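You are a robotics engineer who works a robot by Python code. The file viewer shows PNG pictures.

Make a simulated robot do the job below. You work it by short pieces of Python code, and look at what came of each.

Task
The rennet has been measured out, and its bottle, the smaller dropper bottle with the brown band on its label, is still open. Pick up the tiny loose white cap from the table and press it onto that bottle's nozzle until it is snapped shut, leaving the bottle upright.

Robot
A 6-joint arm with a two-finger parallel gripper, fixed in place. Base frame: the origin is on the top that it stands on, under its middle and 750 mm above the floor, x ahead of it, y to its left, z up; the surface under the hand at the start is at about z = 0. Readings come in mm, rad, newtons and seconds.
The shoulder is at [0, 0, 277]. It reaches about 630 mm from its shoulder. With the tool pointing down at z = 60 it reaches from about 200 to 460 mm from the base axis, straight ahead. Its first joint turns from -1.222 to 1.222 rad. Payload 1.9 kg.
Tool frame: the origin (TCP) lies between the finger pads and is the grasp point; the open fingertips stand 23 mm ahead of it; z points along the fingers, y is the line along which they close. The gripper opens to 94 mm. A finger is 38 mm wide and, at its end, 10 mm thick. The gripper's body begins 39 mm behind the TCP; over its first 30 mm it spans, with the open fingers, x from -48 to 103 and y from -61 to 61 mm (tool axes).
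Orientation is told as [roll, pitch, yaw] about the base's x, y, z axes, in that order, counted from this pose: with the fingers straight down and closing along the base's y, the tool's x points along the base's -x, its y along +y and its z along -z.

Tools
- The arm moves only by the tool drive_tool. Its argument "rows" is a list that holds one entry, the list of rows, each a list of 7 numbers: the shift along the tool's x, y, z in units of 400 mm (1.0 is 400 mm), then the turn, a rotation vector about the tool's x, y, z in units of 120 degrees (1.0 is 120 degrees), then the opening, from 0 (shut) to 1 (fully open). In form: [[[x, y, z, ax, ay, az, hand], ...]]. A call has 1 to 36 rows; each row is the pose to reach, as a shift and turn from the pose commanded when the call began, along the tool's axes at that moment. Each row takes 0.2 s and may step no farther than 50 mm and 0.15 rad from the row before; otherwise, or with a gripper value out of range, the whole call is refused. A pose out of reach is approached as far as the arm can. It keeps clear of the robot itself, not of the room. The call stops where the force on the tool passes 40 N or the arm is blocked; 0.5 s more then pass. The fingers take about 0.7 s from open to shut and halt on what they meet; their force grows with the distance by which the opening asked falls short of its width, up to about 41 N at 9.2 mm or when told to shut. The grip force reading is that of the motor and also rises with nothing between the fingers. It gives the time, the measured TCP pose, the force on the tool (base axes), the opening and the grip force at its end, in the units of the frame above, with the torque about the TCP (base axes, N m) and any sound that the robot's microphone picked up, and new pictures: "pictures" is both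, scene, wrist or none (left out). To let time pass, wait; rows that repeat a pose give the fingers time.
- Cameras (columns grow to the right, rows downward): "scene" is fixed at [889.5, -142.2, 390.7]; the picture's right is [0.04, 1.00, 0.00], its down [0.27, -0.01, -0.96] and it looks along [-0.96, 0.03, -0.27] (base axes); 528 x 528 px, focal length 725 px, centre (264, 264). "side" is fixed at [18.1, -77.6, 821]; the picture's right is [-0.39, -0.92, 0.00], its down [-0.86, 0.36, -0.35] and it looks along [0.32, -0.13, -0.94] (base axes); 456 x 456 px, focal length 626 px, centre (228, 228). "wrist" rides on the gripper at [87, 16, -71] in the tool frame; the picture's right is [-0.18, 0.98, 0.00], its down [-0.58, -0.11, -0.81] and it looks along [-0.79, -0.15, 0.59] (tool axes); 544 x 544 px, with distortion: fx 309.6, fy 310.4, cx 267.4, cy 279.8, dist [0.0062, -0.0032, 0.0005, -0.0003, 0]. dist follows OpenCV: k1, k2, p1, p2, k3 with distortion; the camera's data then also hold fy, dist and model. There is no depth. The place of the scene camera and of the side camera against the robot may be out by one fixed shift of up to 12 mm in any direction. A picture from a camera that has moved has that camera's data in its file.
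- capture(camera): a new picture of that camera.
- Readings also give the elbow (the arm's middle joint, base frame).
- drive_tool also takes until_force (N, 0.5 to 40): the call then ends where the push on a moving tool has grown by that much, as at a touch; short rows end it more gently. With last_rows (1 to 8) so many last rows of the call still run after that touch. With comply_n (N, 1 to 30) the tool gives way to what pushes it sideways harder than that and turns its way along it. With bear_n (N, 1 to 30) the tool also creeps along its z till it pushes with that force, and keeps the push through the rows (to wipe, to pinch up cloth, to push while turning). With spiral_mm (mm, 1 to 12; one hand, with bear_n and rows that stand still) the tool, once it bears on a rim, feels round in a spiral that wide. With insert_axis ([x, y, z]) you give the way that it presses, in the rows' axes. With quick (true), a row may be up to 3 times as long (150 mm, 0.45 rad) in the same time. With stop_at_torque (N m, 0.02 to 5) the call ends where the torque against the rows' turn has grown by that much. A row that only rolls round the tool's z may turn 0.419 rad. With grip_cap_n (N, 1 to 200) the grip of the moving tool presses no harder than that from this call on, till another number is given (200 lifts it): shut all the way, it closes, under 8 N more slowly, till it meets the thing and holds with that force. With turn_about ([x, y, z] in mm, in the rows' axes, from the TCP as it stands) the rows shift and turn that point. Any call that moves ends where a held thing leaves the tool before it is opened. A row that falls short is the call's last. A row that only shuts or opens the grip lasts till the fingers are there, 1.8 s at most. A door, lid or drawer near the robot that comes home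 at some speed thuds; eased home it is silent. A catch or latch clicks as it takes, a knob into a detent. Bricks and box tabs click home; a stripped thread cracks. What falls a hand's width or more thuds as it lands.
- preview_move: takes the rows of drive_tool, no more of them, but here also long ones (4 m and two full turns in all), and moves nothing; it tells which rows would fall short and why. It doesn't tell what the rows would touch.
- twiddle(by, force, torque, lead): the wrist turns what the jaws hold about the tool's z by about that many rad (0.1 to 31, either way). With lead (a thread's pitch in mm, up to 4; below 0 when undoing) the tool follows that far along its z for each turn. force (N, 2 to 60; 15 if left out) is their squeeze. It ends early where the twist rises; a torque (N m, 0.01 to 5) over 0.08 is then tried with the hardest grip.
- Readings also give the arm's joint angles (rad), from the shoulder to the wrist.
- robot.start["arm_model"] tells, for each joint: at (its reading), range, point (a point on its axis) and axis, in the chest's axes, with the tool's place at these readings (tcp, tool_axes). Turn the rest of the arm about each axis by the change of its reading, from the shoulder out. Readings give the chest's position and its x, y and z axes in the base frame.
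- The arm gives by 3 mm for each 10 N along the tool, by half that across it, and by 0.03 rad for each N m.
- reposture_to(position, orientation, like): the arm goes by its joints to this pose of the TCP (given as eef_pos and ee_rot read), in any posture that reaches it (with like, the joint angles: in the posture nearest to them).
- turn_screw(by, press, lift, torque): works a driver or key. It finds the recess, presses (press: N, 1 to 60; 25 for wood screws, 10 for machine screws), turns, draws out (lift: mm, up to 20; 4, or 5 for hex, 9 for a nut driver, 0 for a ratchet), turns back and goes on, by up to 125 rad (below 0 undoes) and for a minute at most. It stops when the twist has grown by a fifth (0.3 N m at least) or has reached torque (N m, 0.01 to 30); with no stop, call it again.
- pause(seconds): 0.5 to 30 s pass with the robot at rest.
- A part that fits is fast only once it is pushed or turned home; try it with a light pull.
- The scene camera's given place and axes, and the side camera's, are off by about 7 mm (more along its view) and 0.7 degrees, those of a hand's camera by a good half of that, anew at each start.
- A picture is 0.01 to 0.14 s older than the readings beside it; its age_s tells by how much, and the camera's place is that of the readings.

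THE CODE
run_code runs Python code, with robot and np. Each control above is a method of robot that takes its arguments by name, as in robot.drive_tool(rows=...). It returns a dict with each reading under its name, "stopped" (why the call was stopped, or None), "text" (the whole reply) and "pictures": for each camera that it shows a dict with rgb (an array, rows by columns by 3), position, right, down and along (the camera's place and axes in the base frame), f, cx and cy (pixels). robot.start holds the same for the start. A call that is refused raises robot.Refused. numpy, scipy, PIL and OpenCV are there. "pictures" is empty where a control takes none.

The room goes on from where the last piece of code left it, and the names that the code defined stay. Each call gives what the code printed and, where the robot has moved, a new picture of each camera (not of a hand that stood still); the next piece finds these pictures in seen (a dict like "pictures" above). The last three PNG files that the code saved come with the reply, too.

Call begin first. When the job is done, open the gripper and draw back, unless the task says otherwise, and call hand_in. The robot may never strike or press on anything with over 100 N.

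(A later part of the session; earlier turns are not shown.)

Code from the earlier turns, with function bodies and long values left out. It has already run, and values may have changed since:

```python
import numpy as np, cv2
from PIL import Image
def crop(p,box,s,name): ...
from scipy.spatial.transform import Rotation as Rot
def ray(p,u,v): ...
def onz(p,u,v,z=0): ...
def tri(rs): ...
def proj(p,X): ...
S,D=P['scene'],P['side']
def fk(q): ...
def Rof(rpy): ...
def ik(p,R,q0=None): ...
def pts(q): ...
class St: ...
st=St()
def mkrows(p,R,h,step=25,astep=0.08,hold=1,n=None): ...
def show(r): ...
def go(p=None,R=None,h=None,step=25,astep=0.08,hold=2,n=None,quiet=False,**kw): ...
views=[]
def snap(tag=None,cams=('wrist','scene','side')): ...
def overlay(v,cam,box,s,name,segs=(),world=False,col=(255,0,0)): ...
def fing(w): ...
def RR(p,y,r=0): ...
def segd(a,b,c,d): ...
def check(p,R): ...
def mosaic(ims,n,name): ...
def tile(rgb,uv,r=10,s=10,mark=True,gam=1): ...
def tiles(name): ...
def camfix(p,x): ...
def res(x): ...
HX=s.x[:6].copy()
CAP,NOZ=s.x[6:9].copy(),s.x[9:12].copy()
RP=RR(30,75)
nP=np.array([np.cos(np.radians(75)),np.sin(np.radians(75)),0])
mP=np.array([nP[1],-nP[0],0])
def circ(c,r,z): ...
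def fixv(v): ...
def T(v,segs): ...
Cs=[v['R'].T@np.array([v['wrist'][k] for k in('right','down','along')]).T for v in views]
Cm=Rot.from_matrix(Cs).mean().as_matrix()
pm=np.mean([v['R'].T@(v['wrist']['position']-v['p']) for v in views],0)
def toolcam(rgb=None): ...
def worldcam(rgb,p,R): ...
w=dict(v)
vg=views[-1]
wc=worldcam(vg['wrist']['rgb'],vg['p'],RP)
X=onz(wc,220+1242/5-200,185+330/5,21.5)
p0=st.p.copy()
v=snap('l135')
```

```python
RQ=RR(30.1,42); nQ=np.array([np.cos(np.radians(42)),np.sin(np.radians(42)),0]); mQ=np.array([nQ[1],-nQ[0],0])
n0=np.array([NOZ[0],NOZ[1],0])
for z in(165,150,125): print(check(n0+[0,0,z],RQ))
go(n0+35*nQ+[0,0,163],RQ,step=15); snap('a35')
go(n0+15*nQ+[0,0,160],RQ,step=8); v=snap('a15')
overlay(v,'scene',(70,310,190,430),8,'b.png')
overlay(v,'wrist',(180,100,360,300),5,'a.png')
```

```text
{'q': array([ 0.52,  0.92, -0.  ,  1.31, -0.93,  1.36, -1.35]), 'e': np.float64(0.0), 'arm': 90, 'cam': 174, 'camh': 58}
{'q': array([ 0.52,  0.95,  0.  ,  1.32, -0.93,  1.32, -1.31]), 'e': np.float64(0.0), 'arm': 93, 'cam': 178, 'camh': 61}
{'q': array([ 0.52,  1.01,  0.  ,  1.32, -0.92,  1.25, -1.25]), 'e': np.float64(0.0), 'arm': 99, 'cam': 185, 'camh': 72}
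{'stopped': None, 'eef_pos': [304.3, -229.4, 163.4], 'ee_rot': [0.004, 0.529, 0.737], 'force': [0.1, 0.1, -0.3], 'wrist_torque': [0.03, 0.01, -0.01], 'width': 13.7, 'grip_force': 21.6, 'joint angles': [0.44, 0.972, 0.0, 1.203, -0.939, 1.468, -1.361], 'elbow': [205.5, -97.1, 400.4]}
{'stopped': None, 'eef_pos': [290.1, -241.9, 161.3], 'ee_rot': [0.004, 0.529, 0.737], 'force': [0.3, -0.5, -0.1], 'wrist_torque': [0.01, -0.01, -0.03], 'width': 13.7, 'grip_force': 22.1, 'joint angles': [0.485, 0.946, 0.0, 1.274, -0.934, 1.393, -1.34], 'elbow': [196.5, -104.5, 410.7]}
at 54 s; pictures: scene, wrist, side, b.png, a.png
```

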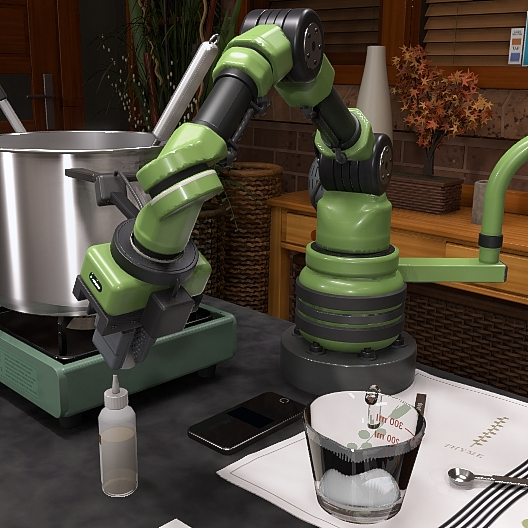

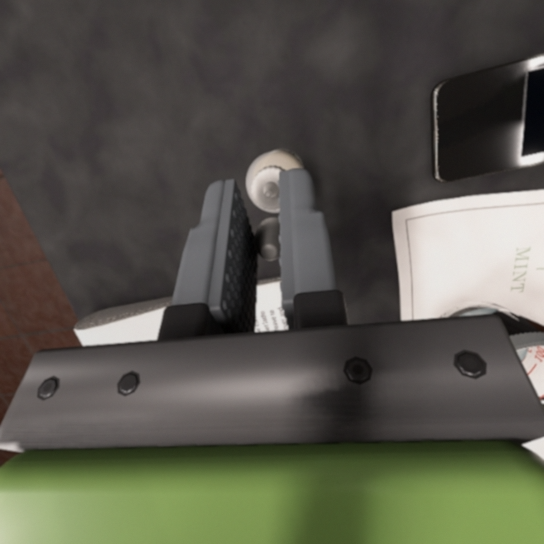

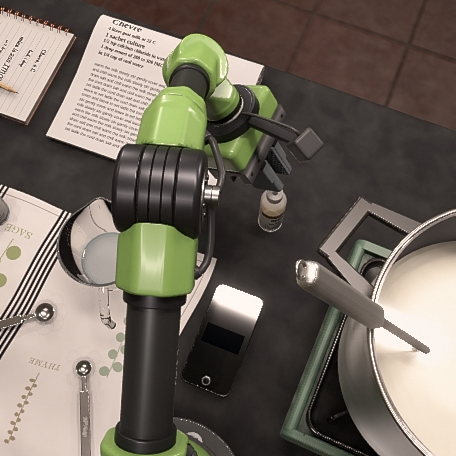

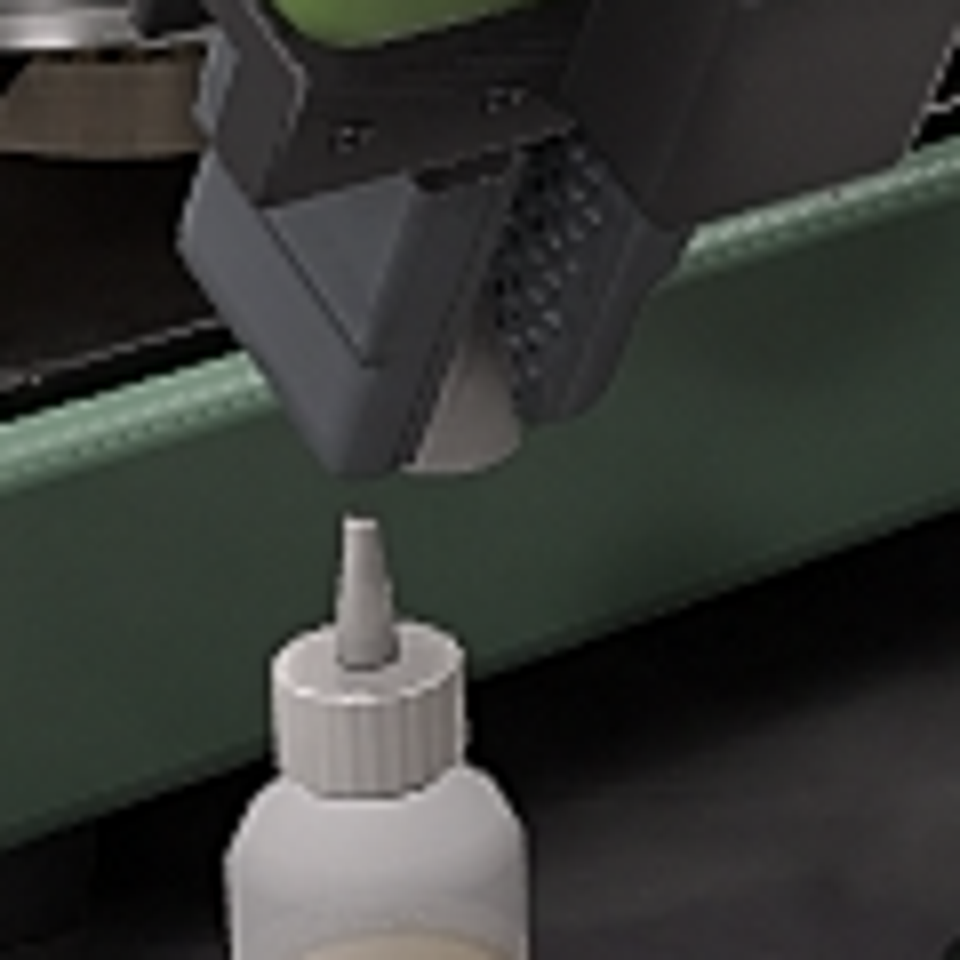

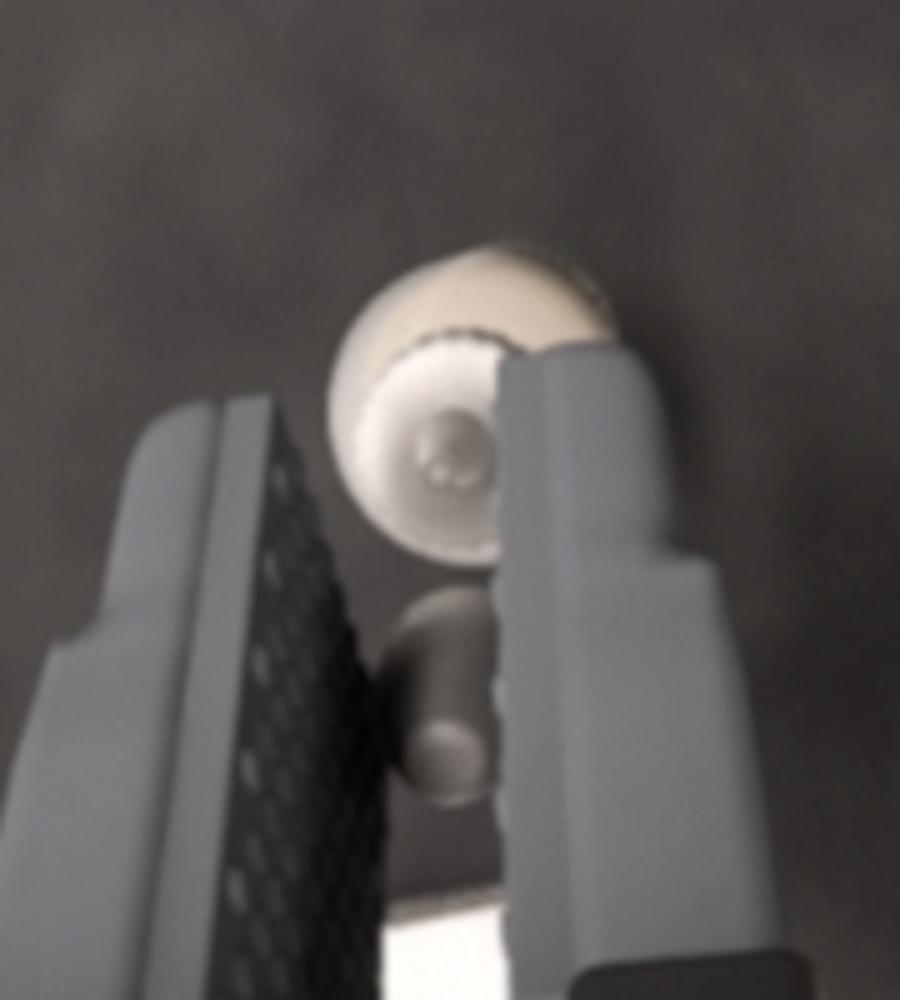

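```python
v=views[-1]; wc=worldcam(v['wrist']['rgb'],v['p'],v['R'])
for z in(115,117,119):
    X=onz(wc,267.7,193.1,z);print(X.round(1),((X-v['p'])@nQ).round(1),((X-v['p'])@mQ).round(1))
ims=[]
for i in(-3,-2,-1):
    w=views[i]; c=worldcam(w['wrist']['rgb'],w['p'],w['R']); uv=proj(c,[NOZ[0],NOZ[1],116.5]); print(uv)
    ims.append(tile(w['wrist']['rgb'],uv,25,10))
mosaic(ims,3,'a.png')
print('scene capbase',onz(S,170.2,495.3,0),tri([ray(S,170.2,474.2),ray(D,235,221.1)])[0])
```

```text
[ 279.5 -253.1  115. ] -15.4 1.2
[ 279.1 -253.1  117. ] -15.6 1.0
[ 278.8 -253.1  119. ] -15.9 0.8
[250.59441937  69.7884694 ]
[262.14804017 149.04108034]
[267.90301008 193.64000322]
scene capbase [ 287.4528814  -208.91210182    0.        ] [ 295.44173939 -205.59363781   26.96257939]
at 54 s; pictures: a.png
```

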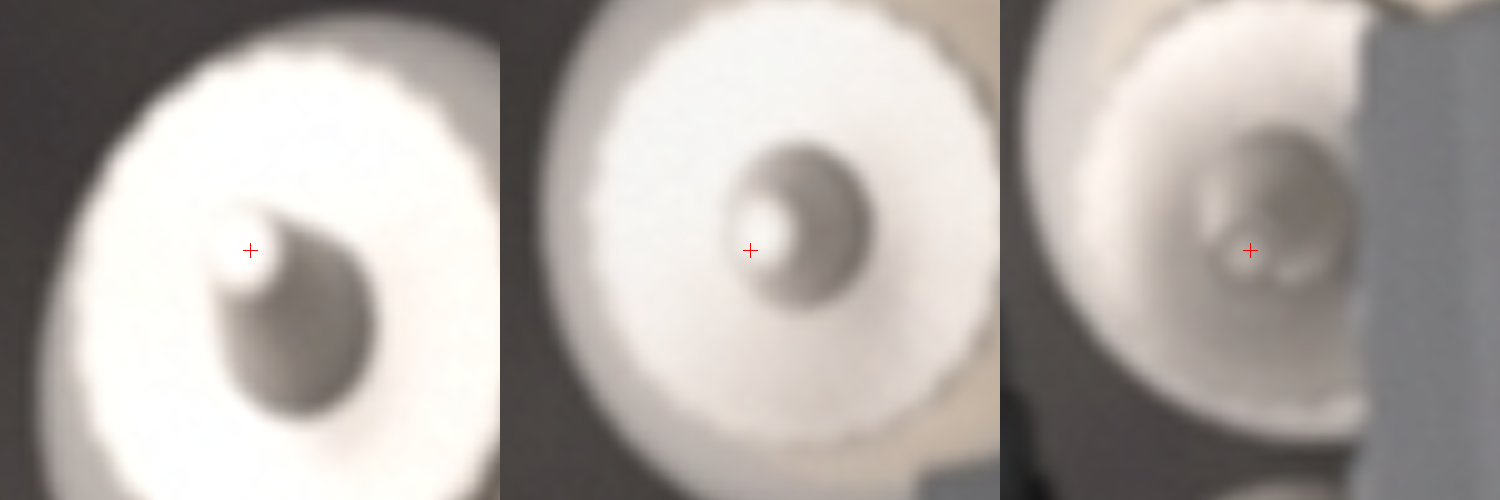

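```python
tgt=st.p-15.8*nQ+1.2*mQ; print(tgt)
go(tgt,step=5,quiet=True)
go([tgt[0],tgt[1],152],step=3,until_force=3); v=snap('over')
overlay(v,'scene',(85,345,145,415),14,'b.png')
overlay(v,'wrist',(200,150,340,290),7,'a.png')
```

```text
[ 279.58546768 -254.32120658  160.        ]
{'stopped': None, 'eef_pos': [280.1, -254.4, 154.0], 'ee_rot': [0.002, 0.529, 0.737], 'force': [-0.2, 1.1, 0.3], 'wrist_torque': [-0.02, -0.03, 0.0], 'width': 13.7, 'grip_force': 21.7, 'joint angles': [0.524, 0.955, 0.0, 1.299, -0.935, 1.337, -1.332], 'elbow': [194.0, -111.2, 405.4]}
at 56 s; pictures: scene, wrist, side, b.png, a.png
```

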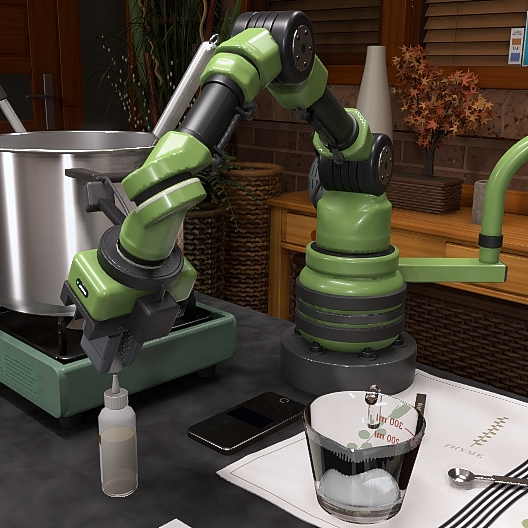

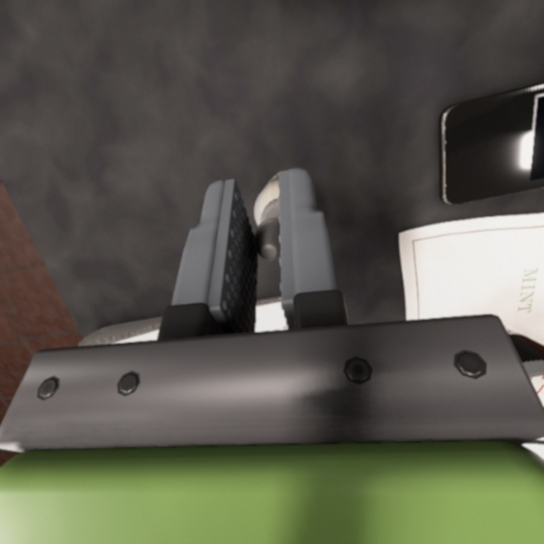

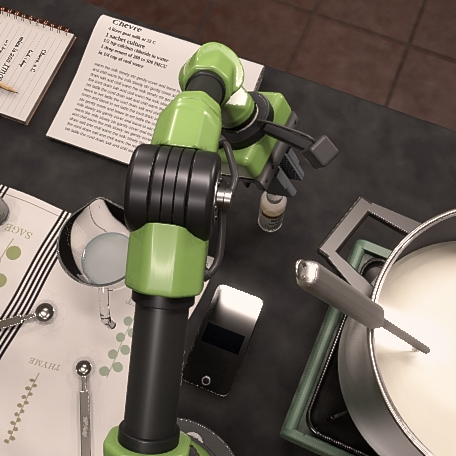

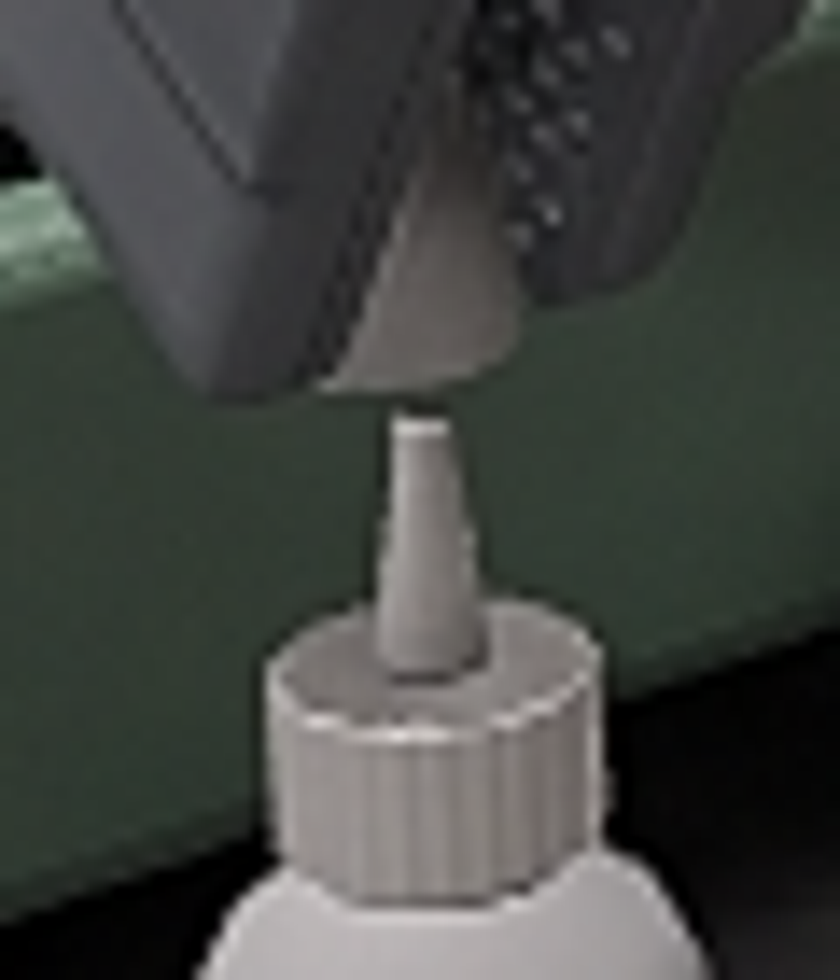

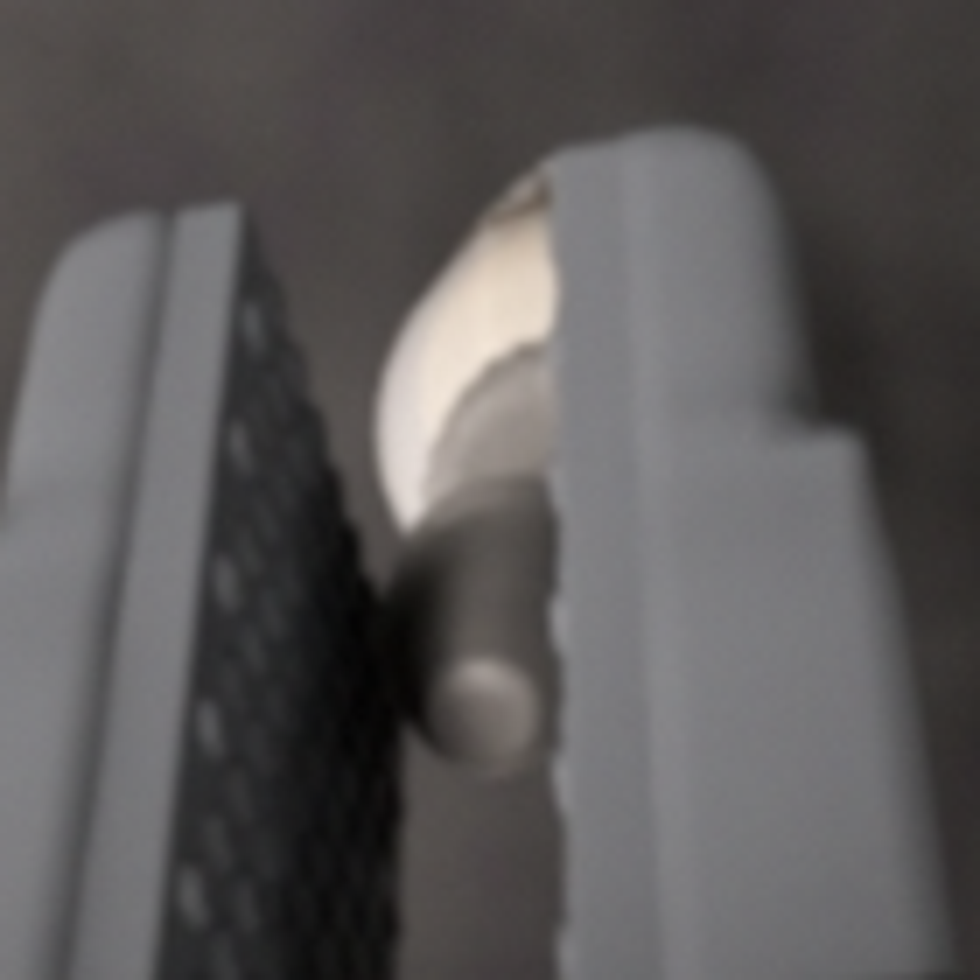

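```python
go(st.p+[-0.4,1.0,-2],step=1.5,until_force=3); v=snap('over2')
overlay(v,'scene',(85,345,145,415),14,'b.png')
ims=[]
for i in(-4,-3,-2,-1):
    w=dict(views[i]); w['wrist']=worldcam(w['wrist']['rgb'],w['p'],w['R'])
    c=(279.3,-253.1); uv=proj(w['wrist'],[*c,100]).round().astype(int)
    overlay(w,'wrist',(uv[0]-40,uv[1]-45,uv[0]+40,uv[1]+45),5,'t.png',[circ(c,11.3,100),circ(c,17.3,76),[(*c,116.5)]],world=True)
    ims.append(np.array(Image.open('t.png')))
mosaic(ims,4,'a.png')
import os; os.remove('t.png')
```

```text
{'stopped': None, 'eef_pos': [281.1, -252.7, 150.9], 'ee_rot': [0.004, 0.53, 0.737], 'force': [-0.7, 1.1, 0.1], 'wrist_torque': [0.02, 0.01, -0.01], 'width': 13.7, 'grip_force': 22.0, 'joint angles': [0.52, 0.956, 0.0, 1.307, -0.934, 1.33, -1.319], 'elbow': [193.3, -113.4, 408.6]}
at 57 s; pictures: scene, wrist, side, b.png, a.png
```

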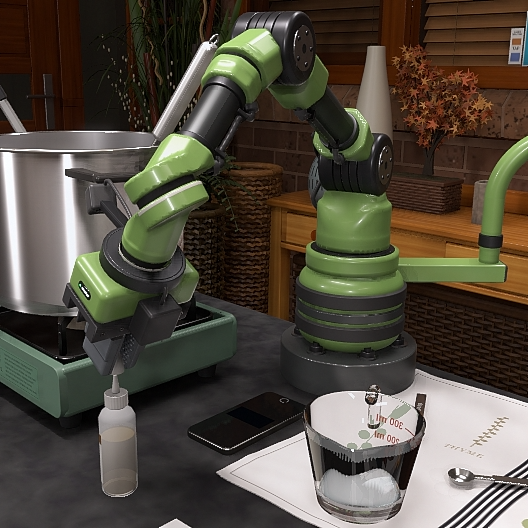

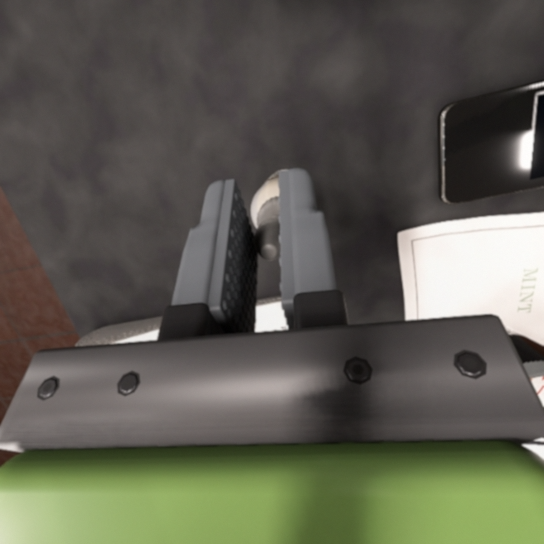

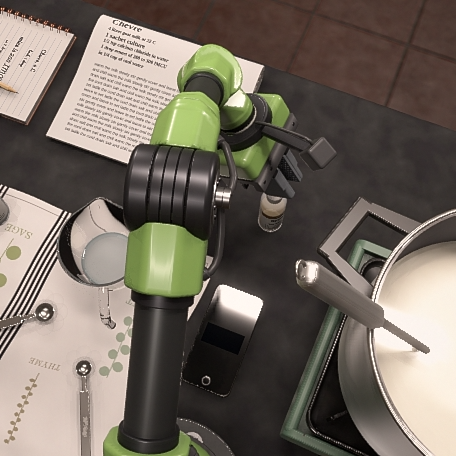

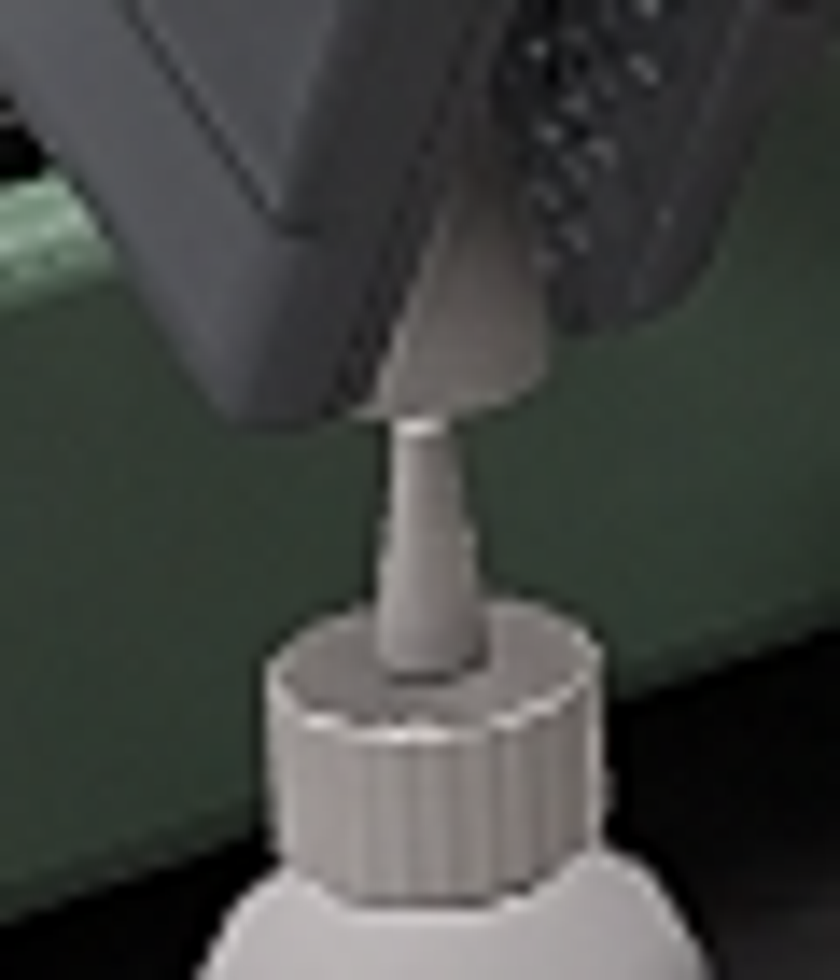

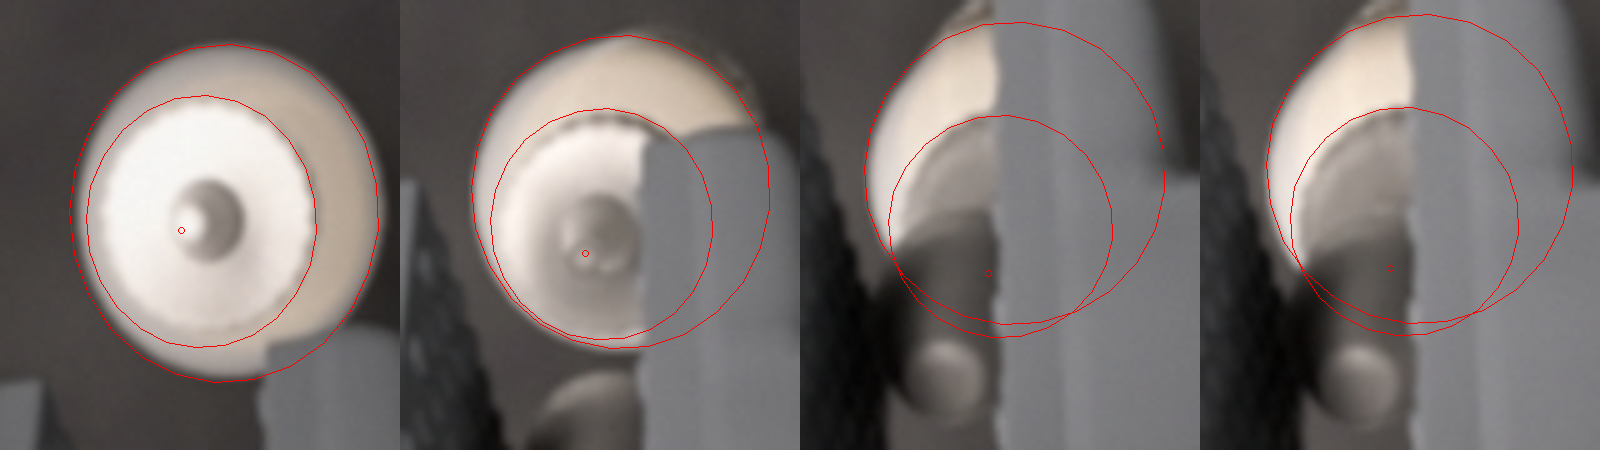

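```python
print(st.p)
go(st.p+[-1.2,-0.4,-1],n=2,until_force=2.5)
r=go(st.p+[0,0,-7],step=0.7,until_force=2.5); v=snap('in1')
overlay(v,'scene',(85,345,145,415),14,'b.png')
overlay(v,'wrist',(200,150,340,290),7,'a.png')
```

```text
[ 279.18546768 -253.32120658  150.        ]
{'stopped': None, 'eef_pos': [279.1, -253.3, 149.1], 'ee_rot': [0.002, 0.529, 0.737], 'force': [-0.1, -1.4, -0.6], 'wrist_torque': [-0.03, 0.02, -0.01], 'width': 13.7, 'grip_force': 21.9, 'joint angles': [0.525, 0.955, 0.0, 1.319, -0.934, 1.316, -1.312], 'elbow': [195.4, -113.5, 405.1]}
{'stopped': None, 'eef_pos': [277.6, -254.2, 143.6], 'ee_rot': [0.004, 0.529, 0.737], 'force': [-0.4, 0.5, 0.4], 'wrist_torque': [0.01, -0.02, 0.02], 'width': 13.7, 'grip_force': 21.7, 'joint angles': [0.527, 0.97, 0.0, 1.323, -0.932, 1.297, -1.297], 'elbow': [196.3, -113.5, 403.9]}
at 61 s; pictures: scene, wrist, side, b.png, a.png
```

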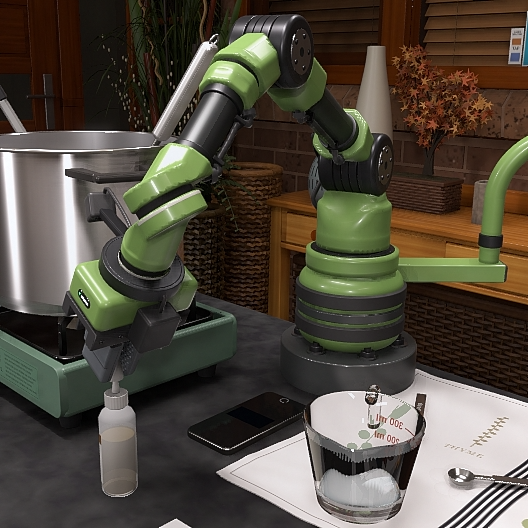

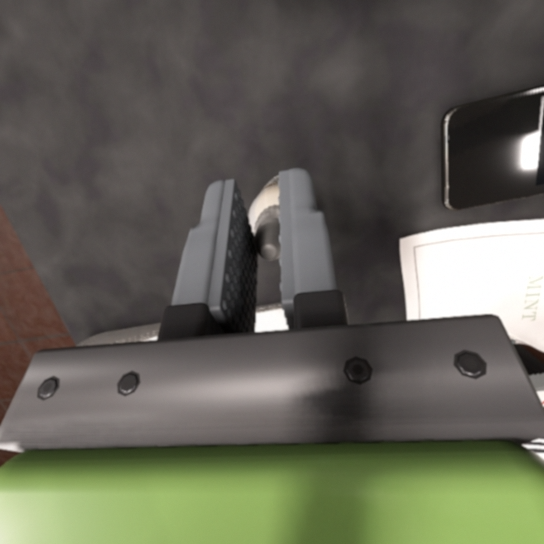

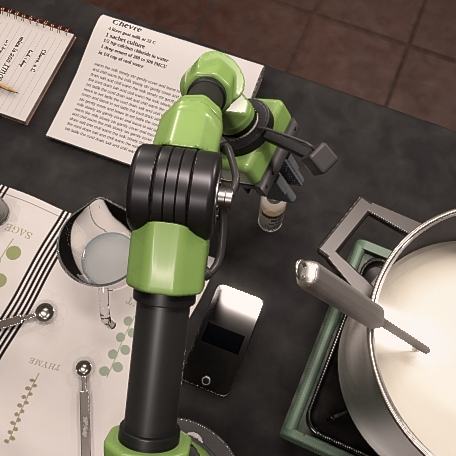

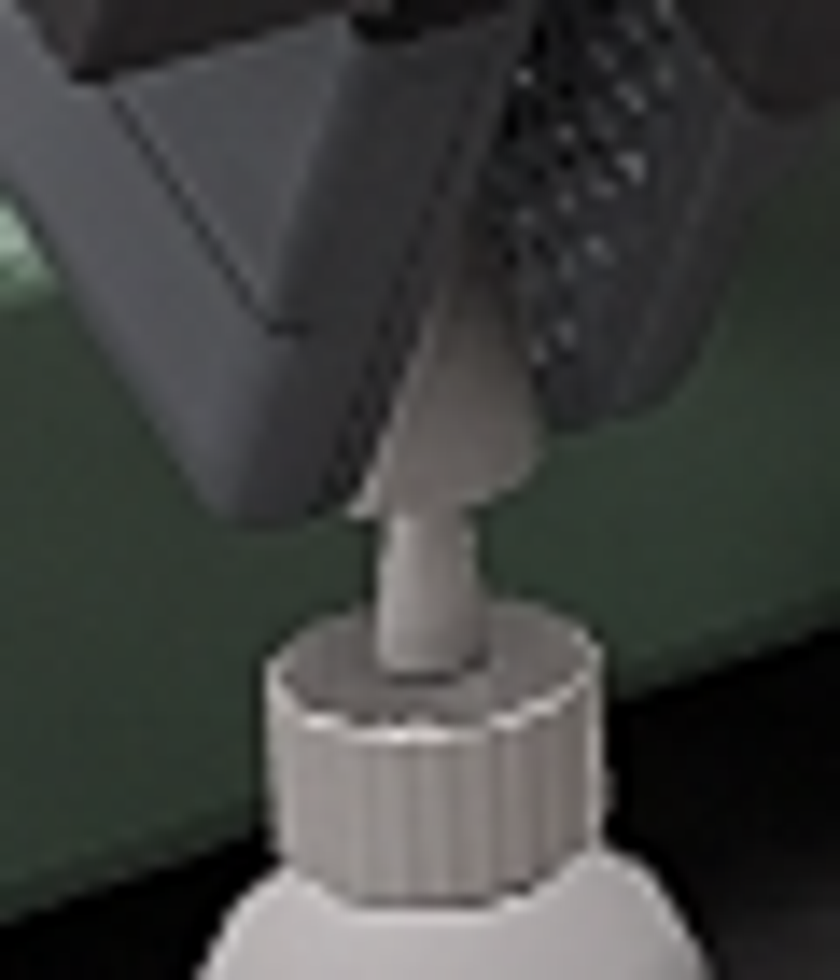

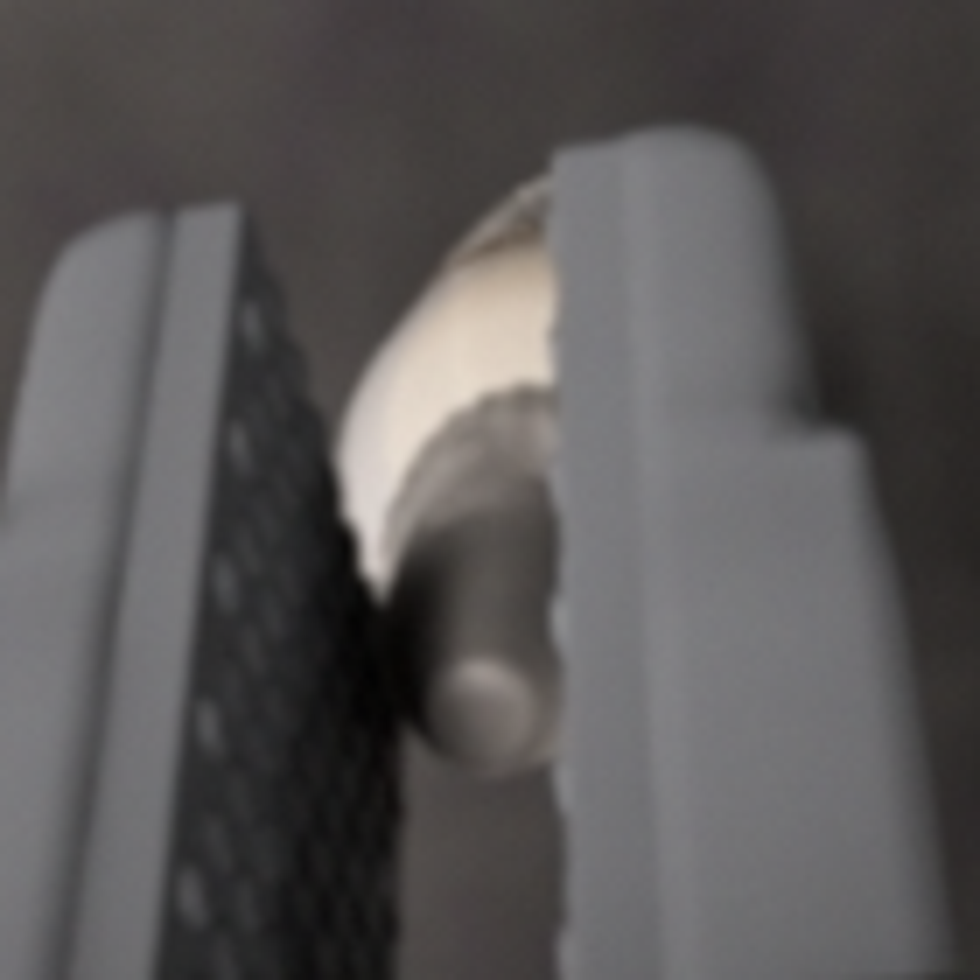

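```python
print(st.p)
pc=st.p.copy()
r=go(st.p+[0.5,0.1,-15],step=0.5,until_force=3); v=snap('in2')
overlay(v,'scene',(85,345,145,415),14,'b.png')
overlay(v,'wrist',(200,150,340,290),7,'a.png')
```

```text
[ 277.98546768 -253.72120658  142.        ]
time_s: 67.4
eef_pos: [279.4, -253.4, 129.8]
ee_rot: [0.004, 0.529, 0.737]
force: [0.8, -0.2, 0.7]
wrist_torque: [0.0, 0.03, 0.02]
width: 13.7
grip_force: 21.7
joint angles: [0.525, 1.004, 0.0, 1.319, -0.929, 1.265, -1.265]
elbow: [199.7, -114.4, 395.9]
joints allow a turn about the tool's z of: [4.189, -1.745]
chest position: [-0.5, -0.4, 276.5]
chest axes: [[1.0, 0.0, 0.0], [0.0, 1.0, 0.0], [0.0, 0.0, 1.0]]
stopped in row 31: the force on the tool changed by as much as was asked; the commanded pose now lies on the row's line, as far along as the tool got
{'stopped': "stopped in row 31: the force on the tool changed by as much as was asked; the commanded pose now lies on the row's line, as far along as the tool got", 'eef_pos': [279.4, -253.4, 129.8], 'ee_rot': [0.004, 0.529, 0.737], 'force': [0.8, -0.2, 0.7], 'wrist_torque': [0.0, 0.03, 0.02], 'width': 13.7, 'grip_force': 21.7, 'joint angles': [0.525, 1.004, 0.0, 1.319, -0.929, 1.265, -1.265], 'elbow': [199.7, -114.4, 395.9]}
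at 67 s; pictures: scene, wrist, side, b.png, a.png
```

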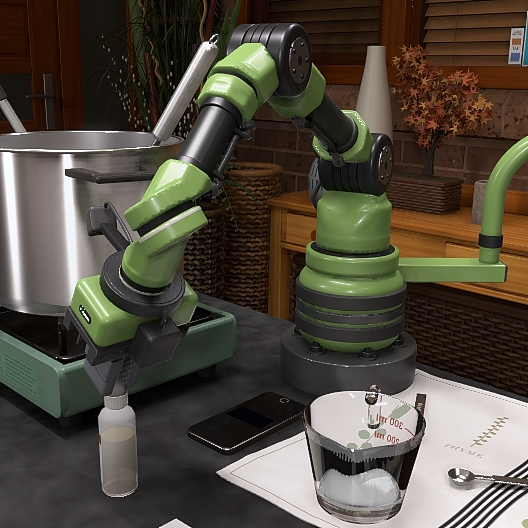

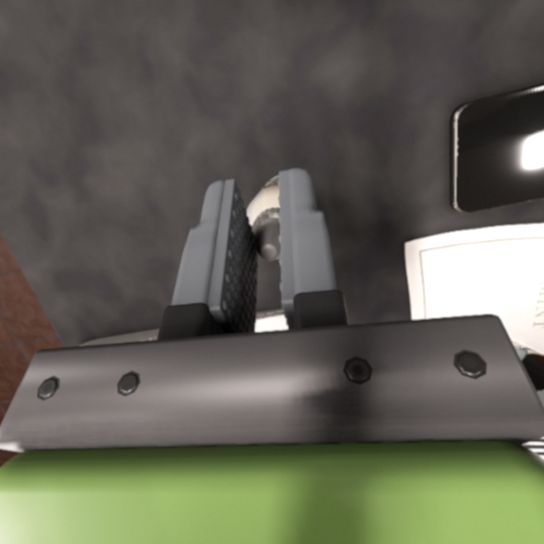

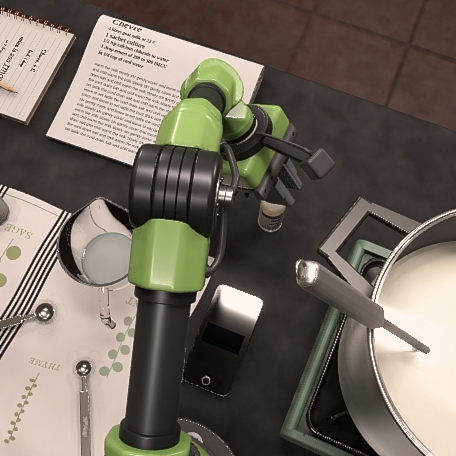

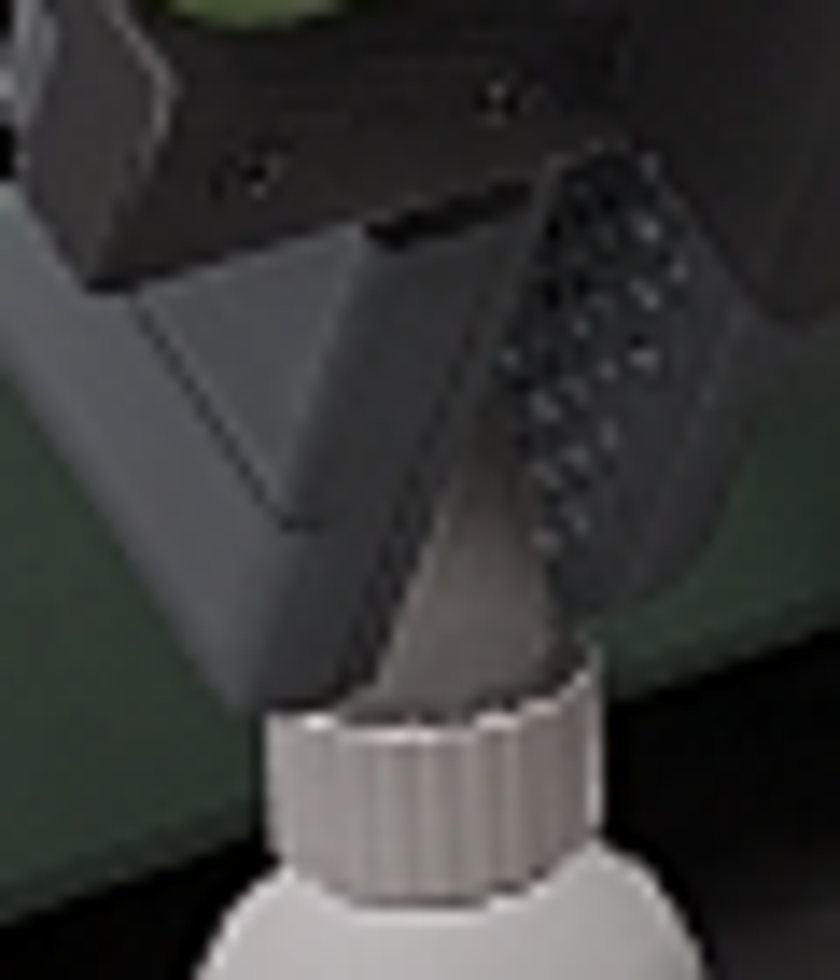

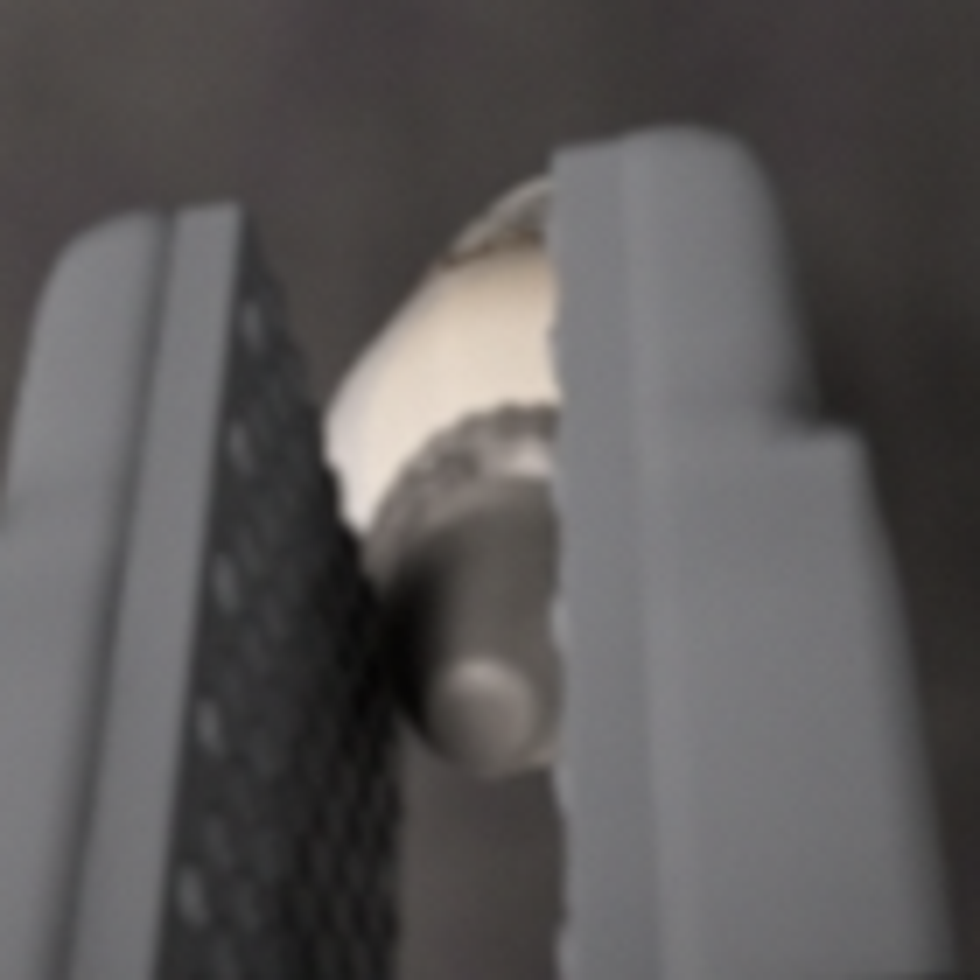

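```python
st.R=RQ
def line(r):
    ex=[l for l in r['text'].split('\n') if l.split(':')[0] not in('time_s','eef_pos','ee_rot','force','wrist_torque','width','grip_force','joint angles','elbow','chest position','chest axes',"joints allow a turn about the tool's z of")]
    print(st.p.round(1),r['eef_pos'],r['force'],r['wrist_torque'],r['width'],r['grip_force'],ex)
r=go(h=0,n=1,hold=4,grip_cap_n=35,quiet=True); line(r)
for k in range(8):
    r=go(st.p+[0,0,-0.7]-0.15*nQ,n=2,hold=3,quiet=True); line(r)
    if r['stopped'] or r['force'][2]>13 or np.hypot(*r['force'][:2])>5: break
v=snap('press1')
overlay(v,'scene',(85,345,145,415),14,'b.png')
overlay(v,'wrist',(200,150,340,290),7,'a.png')
```

```text
[ 279.4 -253.4  129.8] [279.4, -253.4, 129.9] [-0.4, 0.8, 0.1] [0.02, -0.02, 0.01] 13.3 40.6 ['mean force: [-0.03, -0.01, 0.3]']
[ 279.3 -253.5  129.1] [278.0, -254.2, 129.9] [-0.6, 0.4, 2.4] [0.01, 0.01, 0.01] 13.3 40.5 ['mean force: [-0.08, 0.36, 2.82]']
[ 279.2 -253.6  128.4] [277.6, -253.9, 129.8] [0.2, 1.7, 5.0] [0.03, -0.03, 0.03] 13.3 41.3 ['mean force: [0.46, 0.95, 5.13]']
[ 279.1 -253.7  127.7] [277.6, -254.0, 129.8] [1.0, 0.1, 5.2] [0.04, -0.01, -0.03] 13.3 40.8 ['mean force: [0.37, 0.19, 5.5]']
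[ 279.  -253.8  127. ] [278.2, -253.8, 129.7] [-0.4, 0.6, 7.4] [0.03, 0.03, -0.02] 13.3 41.4 ['mean force: [-0.07, 0.36, 8.52]']
[ 278.8 -253.9  126.3] [277.7, -254.7, 129.7] [0.2, 1.1, 11.9] [0.11, -0.03, -0.03] 13.3 40.9 ['mean force: [0.65, 1.56, 11.17]', 'heard: snap']
[ 278.7 -254.   125.6] [277.8, -254.2, 129.7] [1.3, 0.8, 10.7] [0.09, -0.02, 0.04] 13.3 41.1 ['mean force: [0.41, 0.99, 11.18]']
[ 278.6 -254.1  124.9] [278.0, -253.9, 129.6] [0.3, 0.0, 16.5] [0.02, 0.03, 0.03] 13.3 41.2 ['mean force: [-0.11, 0.66, 16.6]']
at 76 s; pictures: scene, wrist, side, b.png, a.png
```

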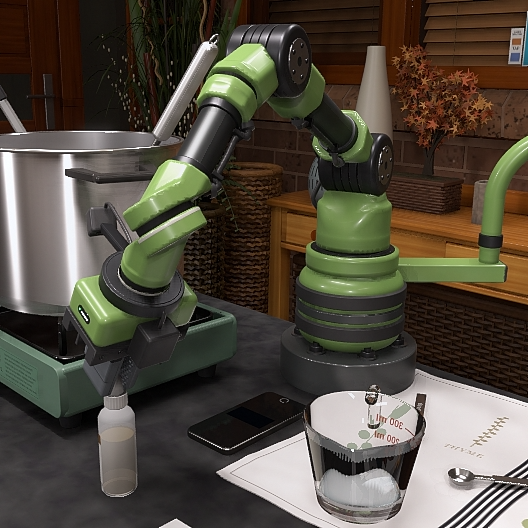

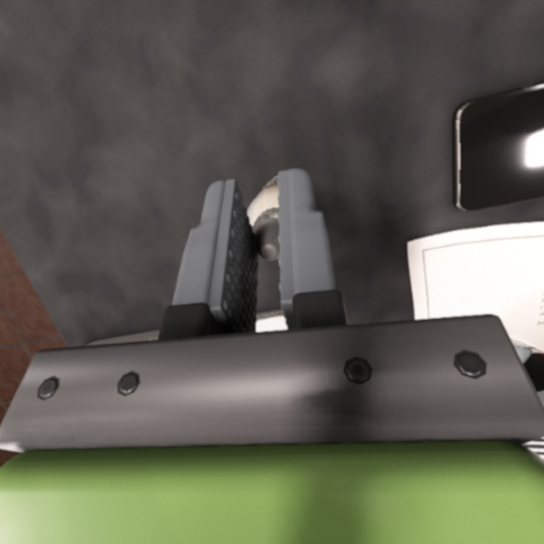

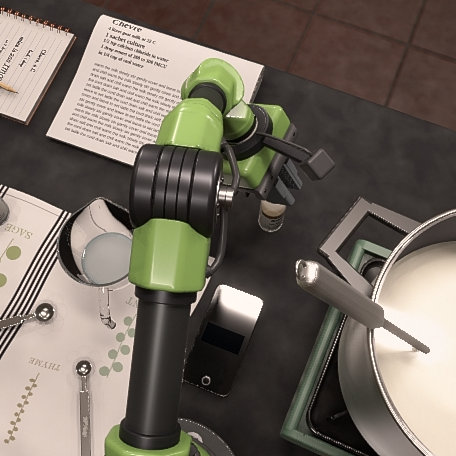

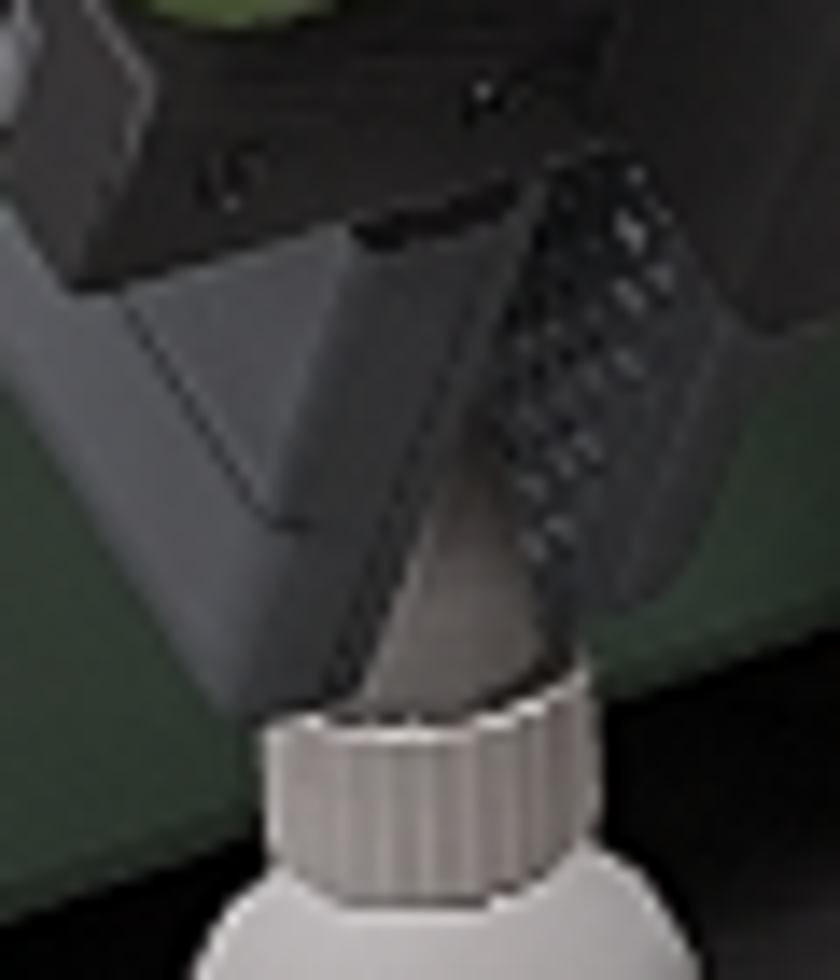

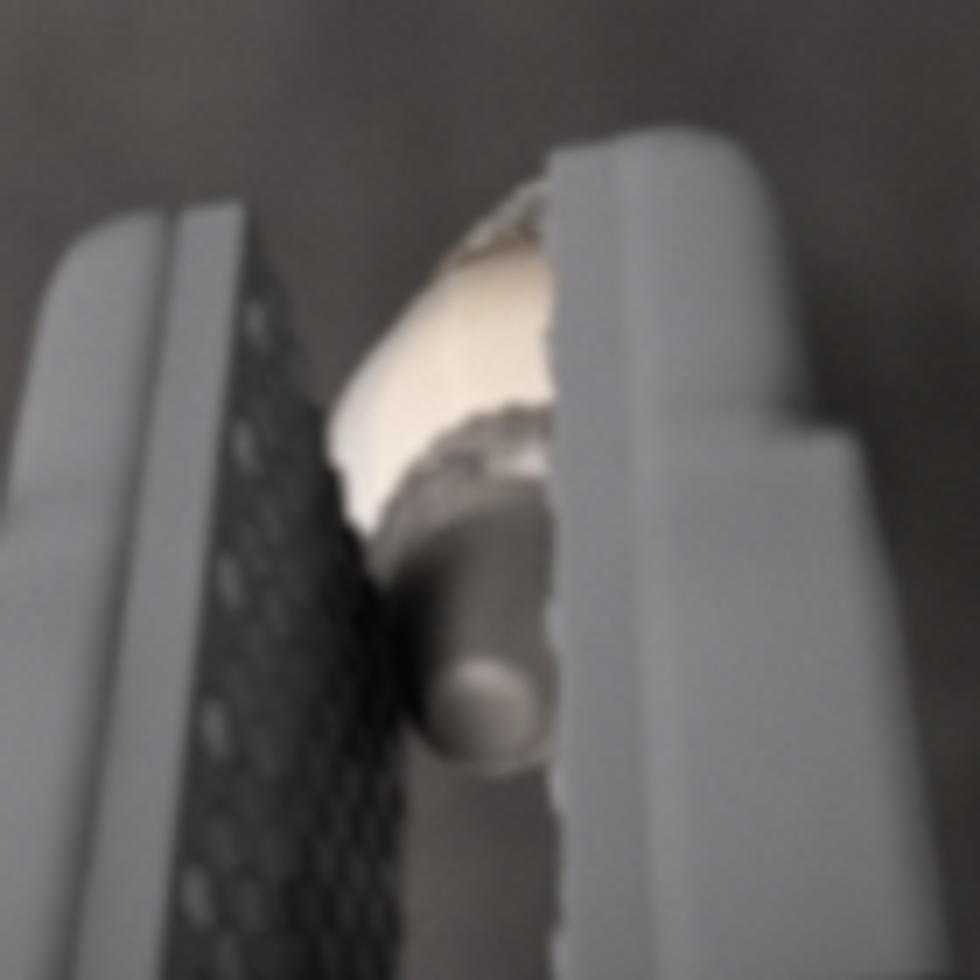

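```python
r=go([278.9,-253.6,129.3],n=6,hold=3,quiet=True); line(r); va=snap('unload')
r=go(st.p+[0,0,3.5],n=6,hold=4,quiet=True); line(r); vb=snap('pull')
mosaic([np.array(Image.fromarray(x['scene']['rgb']).crop((85,355,155,510)).resize((420,930),Image.BICUBIC)) for x in(va,vb)],2,'a.png')
```

```text
[ 278.9 -253.6  129.3] [278.7, -255.1, 130.7] [0.9, -0.2, 3.0] [0.0, -0.09, -0.02] 13.3 41.7 ['mean force: [0.82, 0.68, 3.08]']
[ 278.9 -253.6  132.8] [278.9, -255.7, 132.3] [0.5, -0.2, -1.4] [-0.02, 0.0, -0.01] 13.3 40.7 ['mean force: [-0.06, -0.06, -0.63]']
at 80 s; pictures: scene, wrist, side, a.png
```

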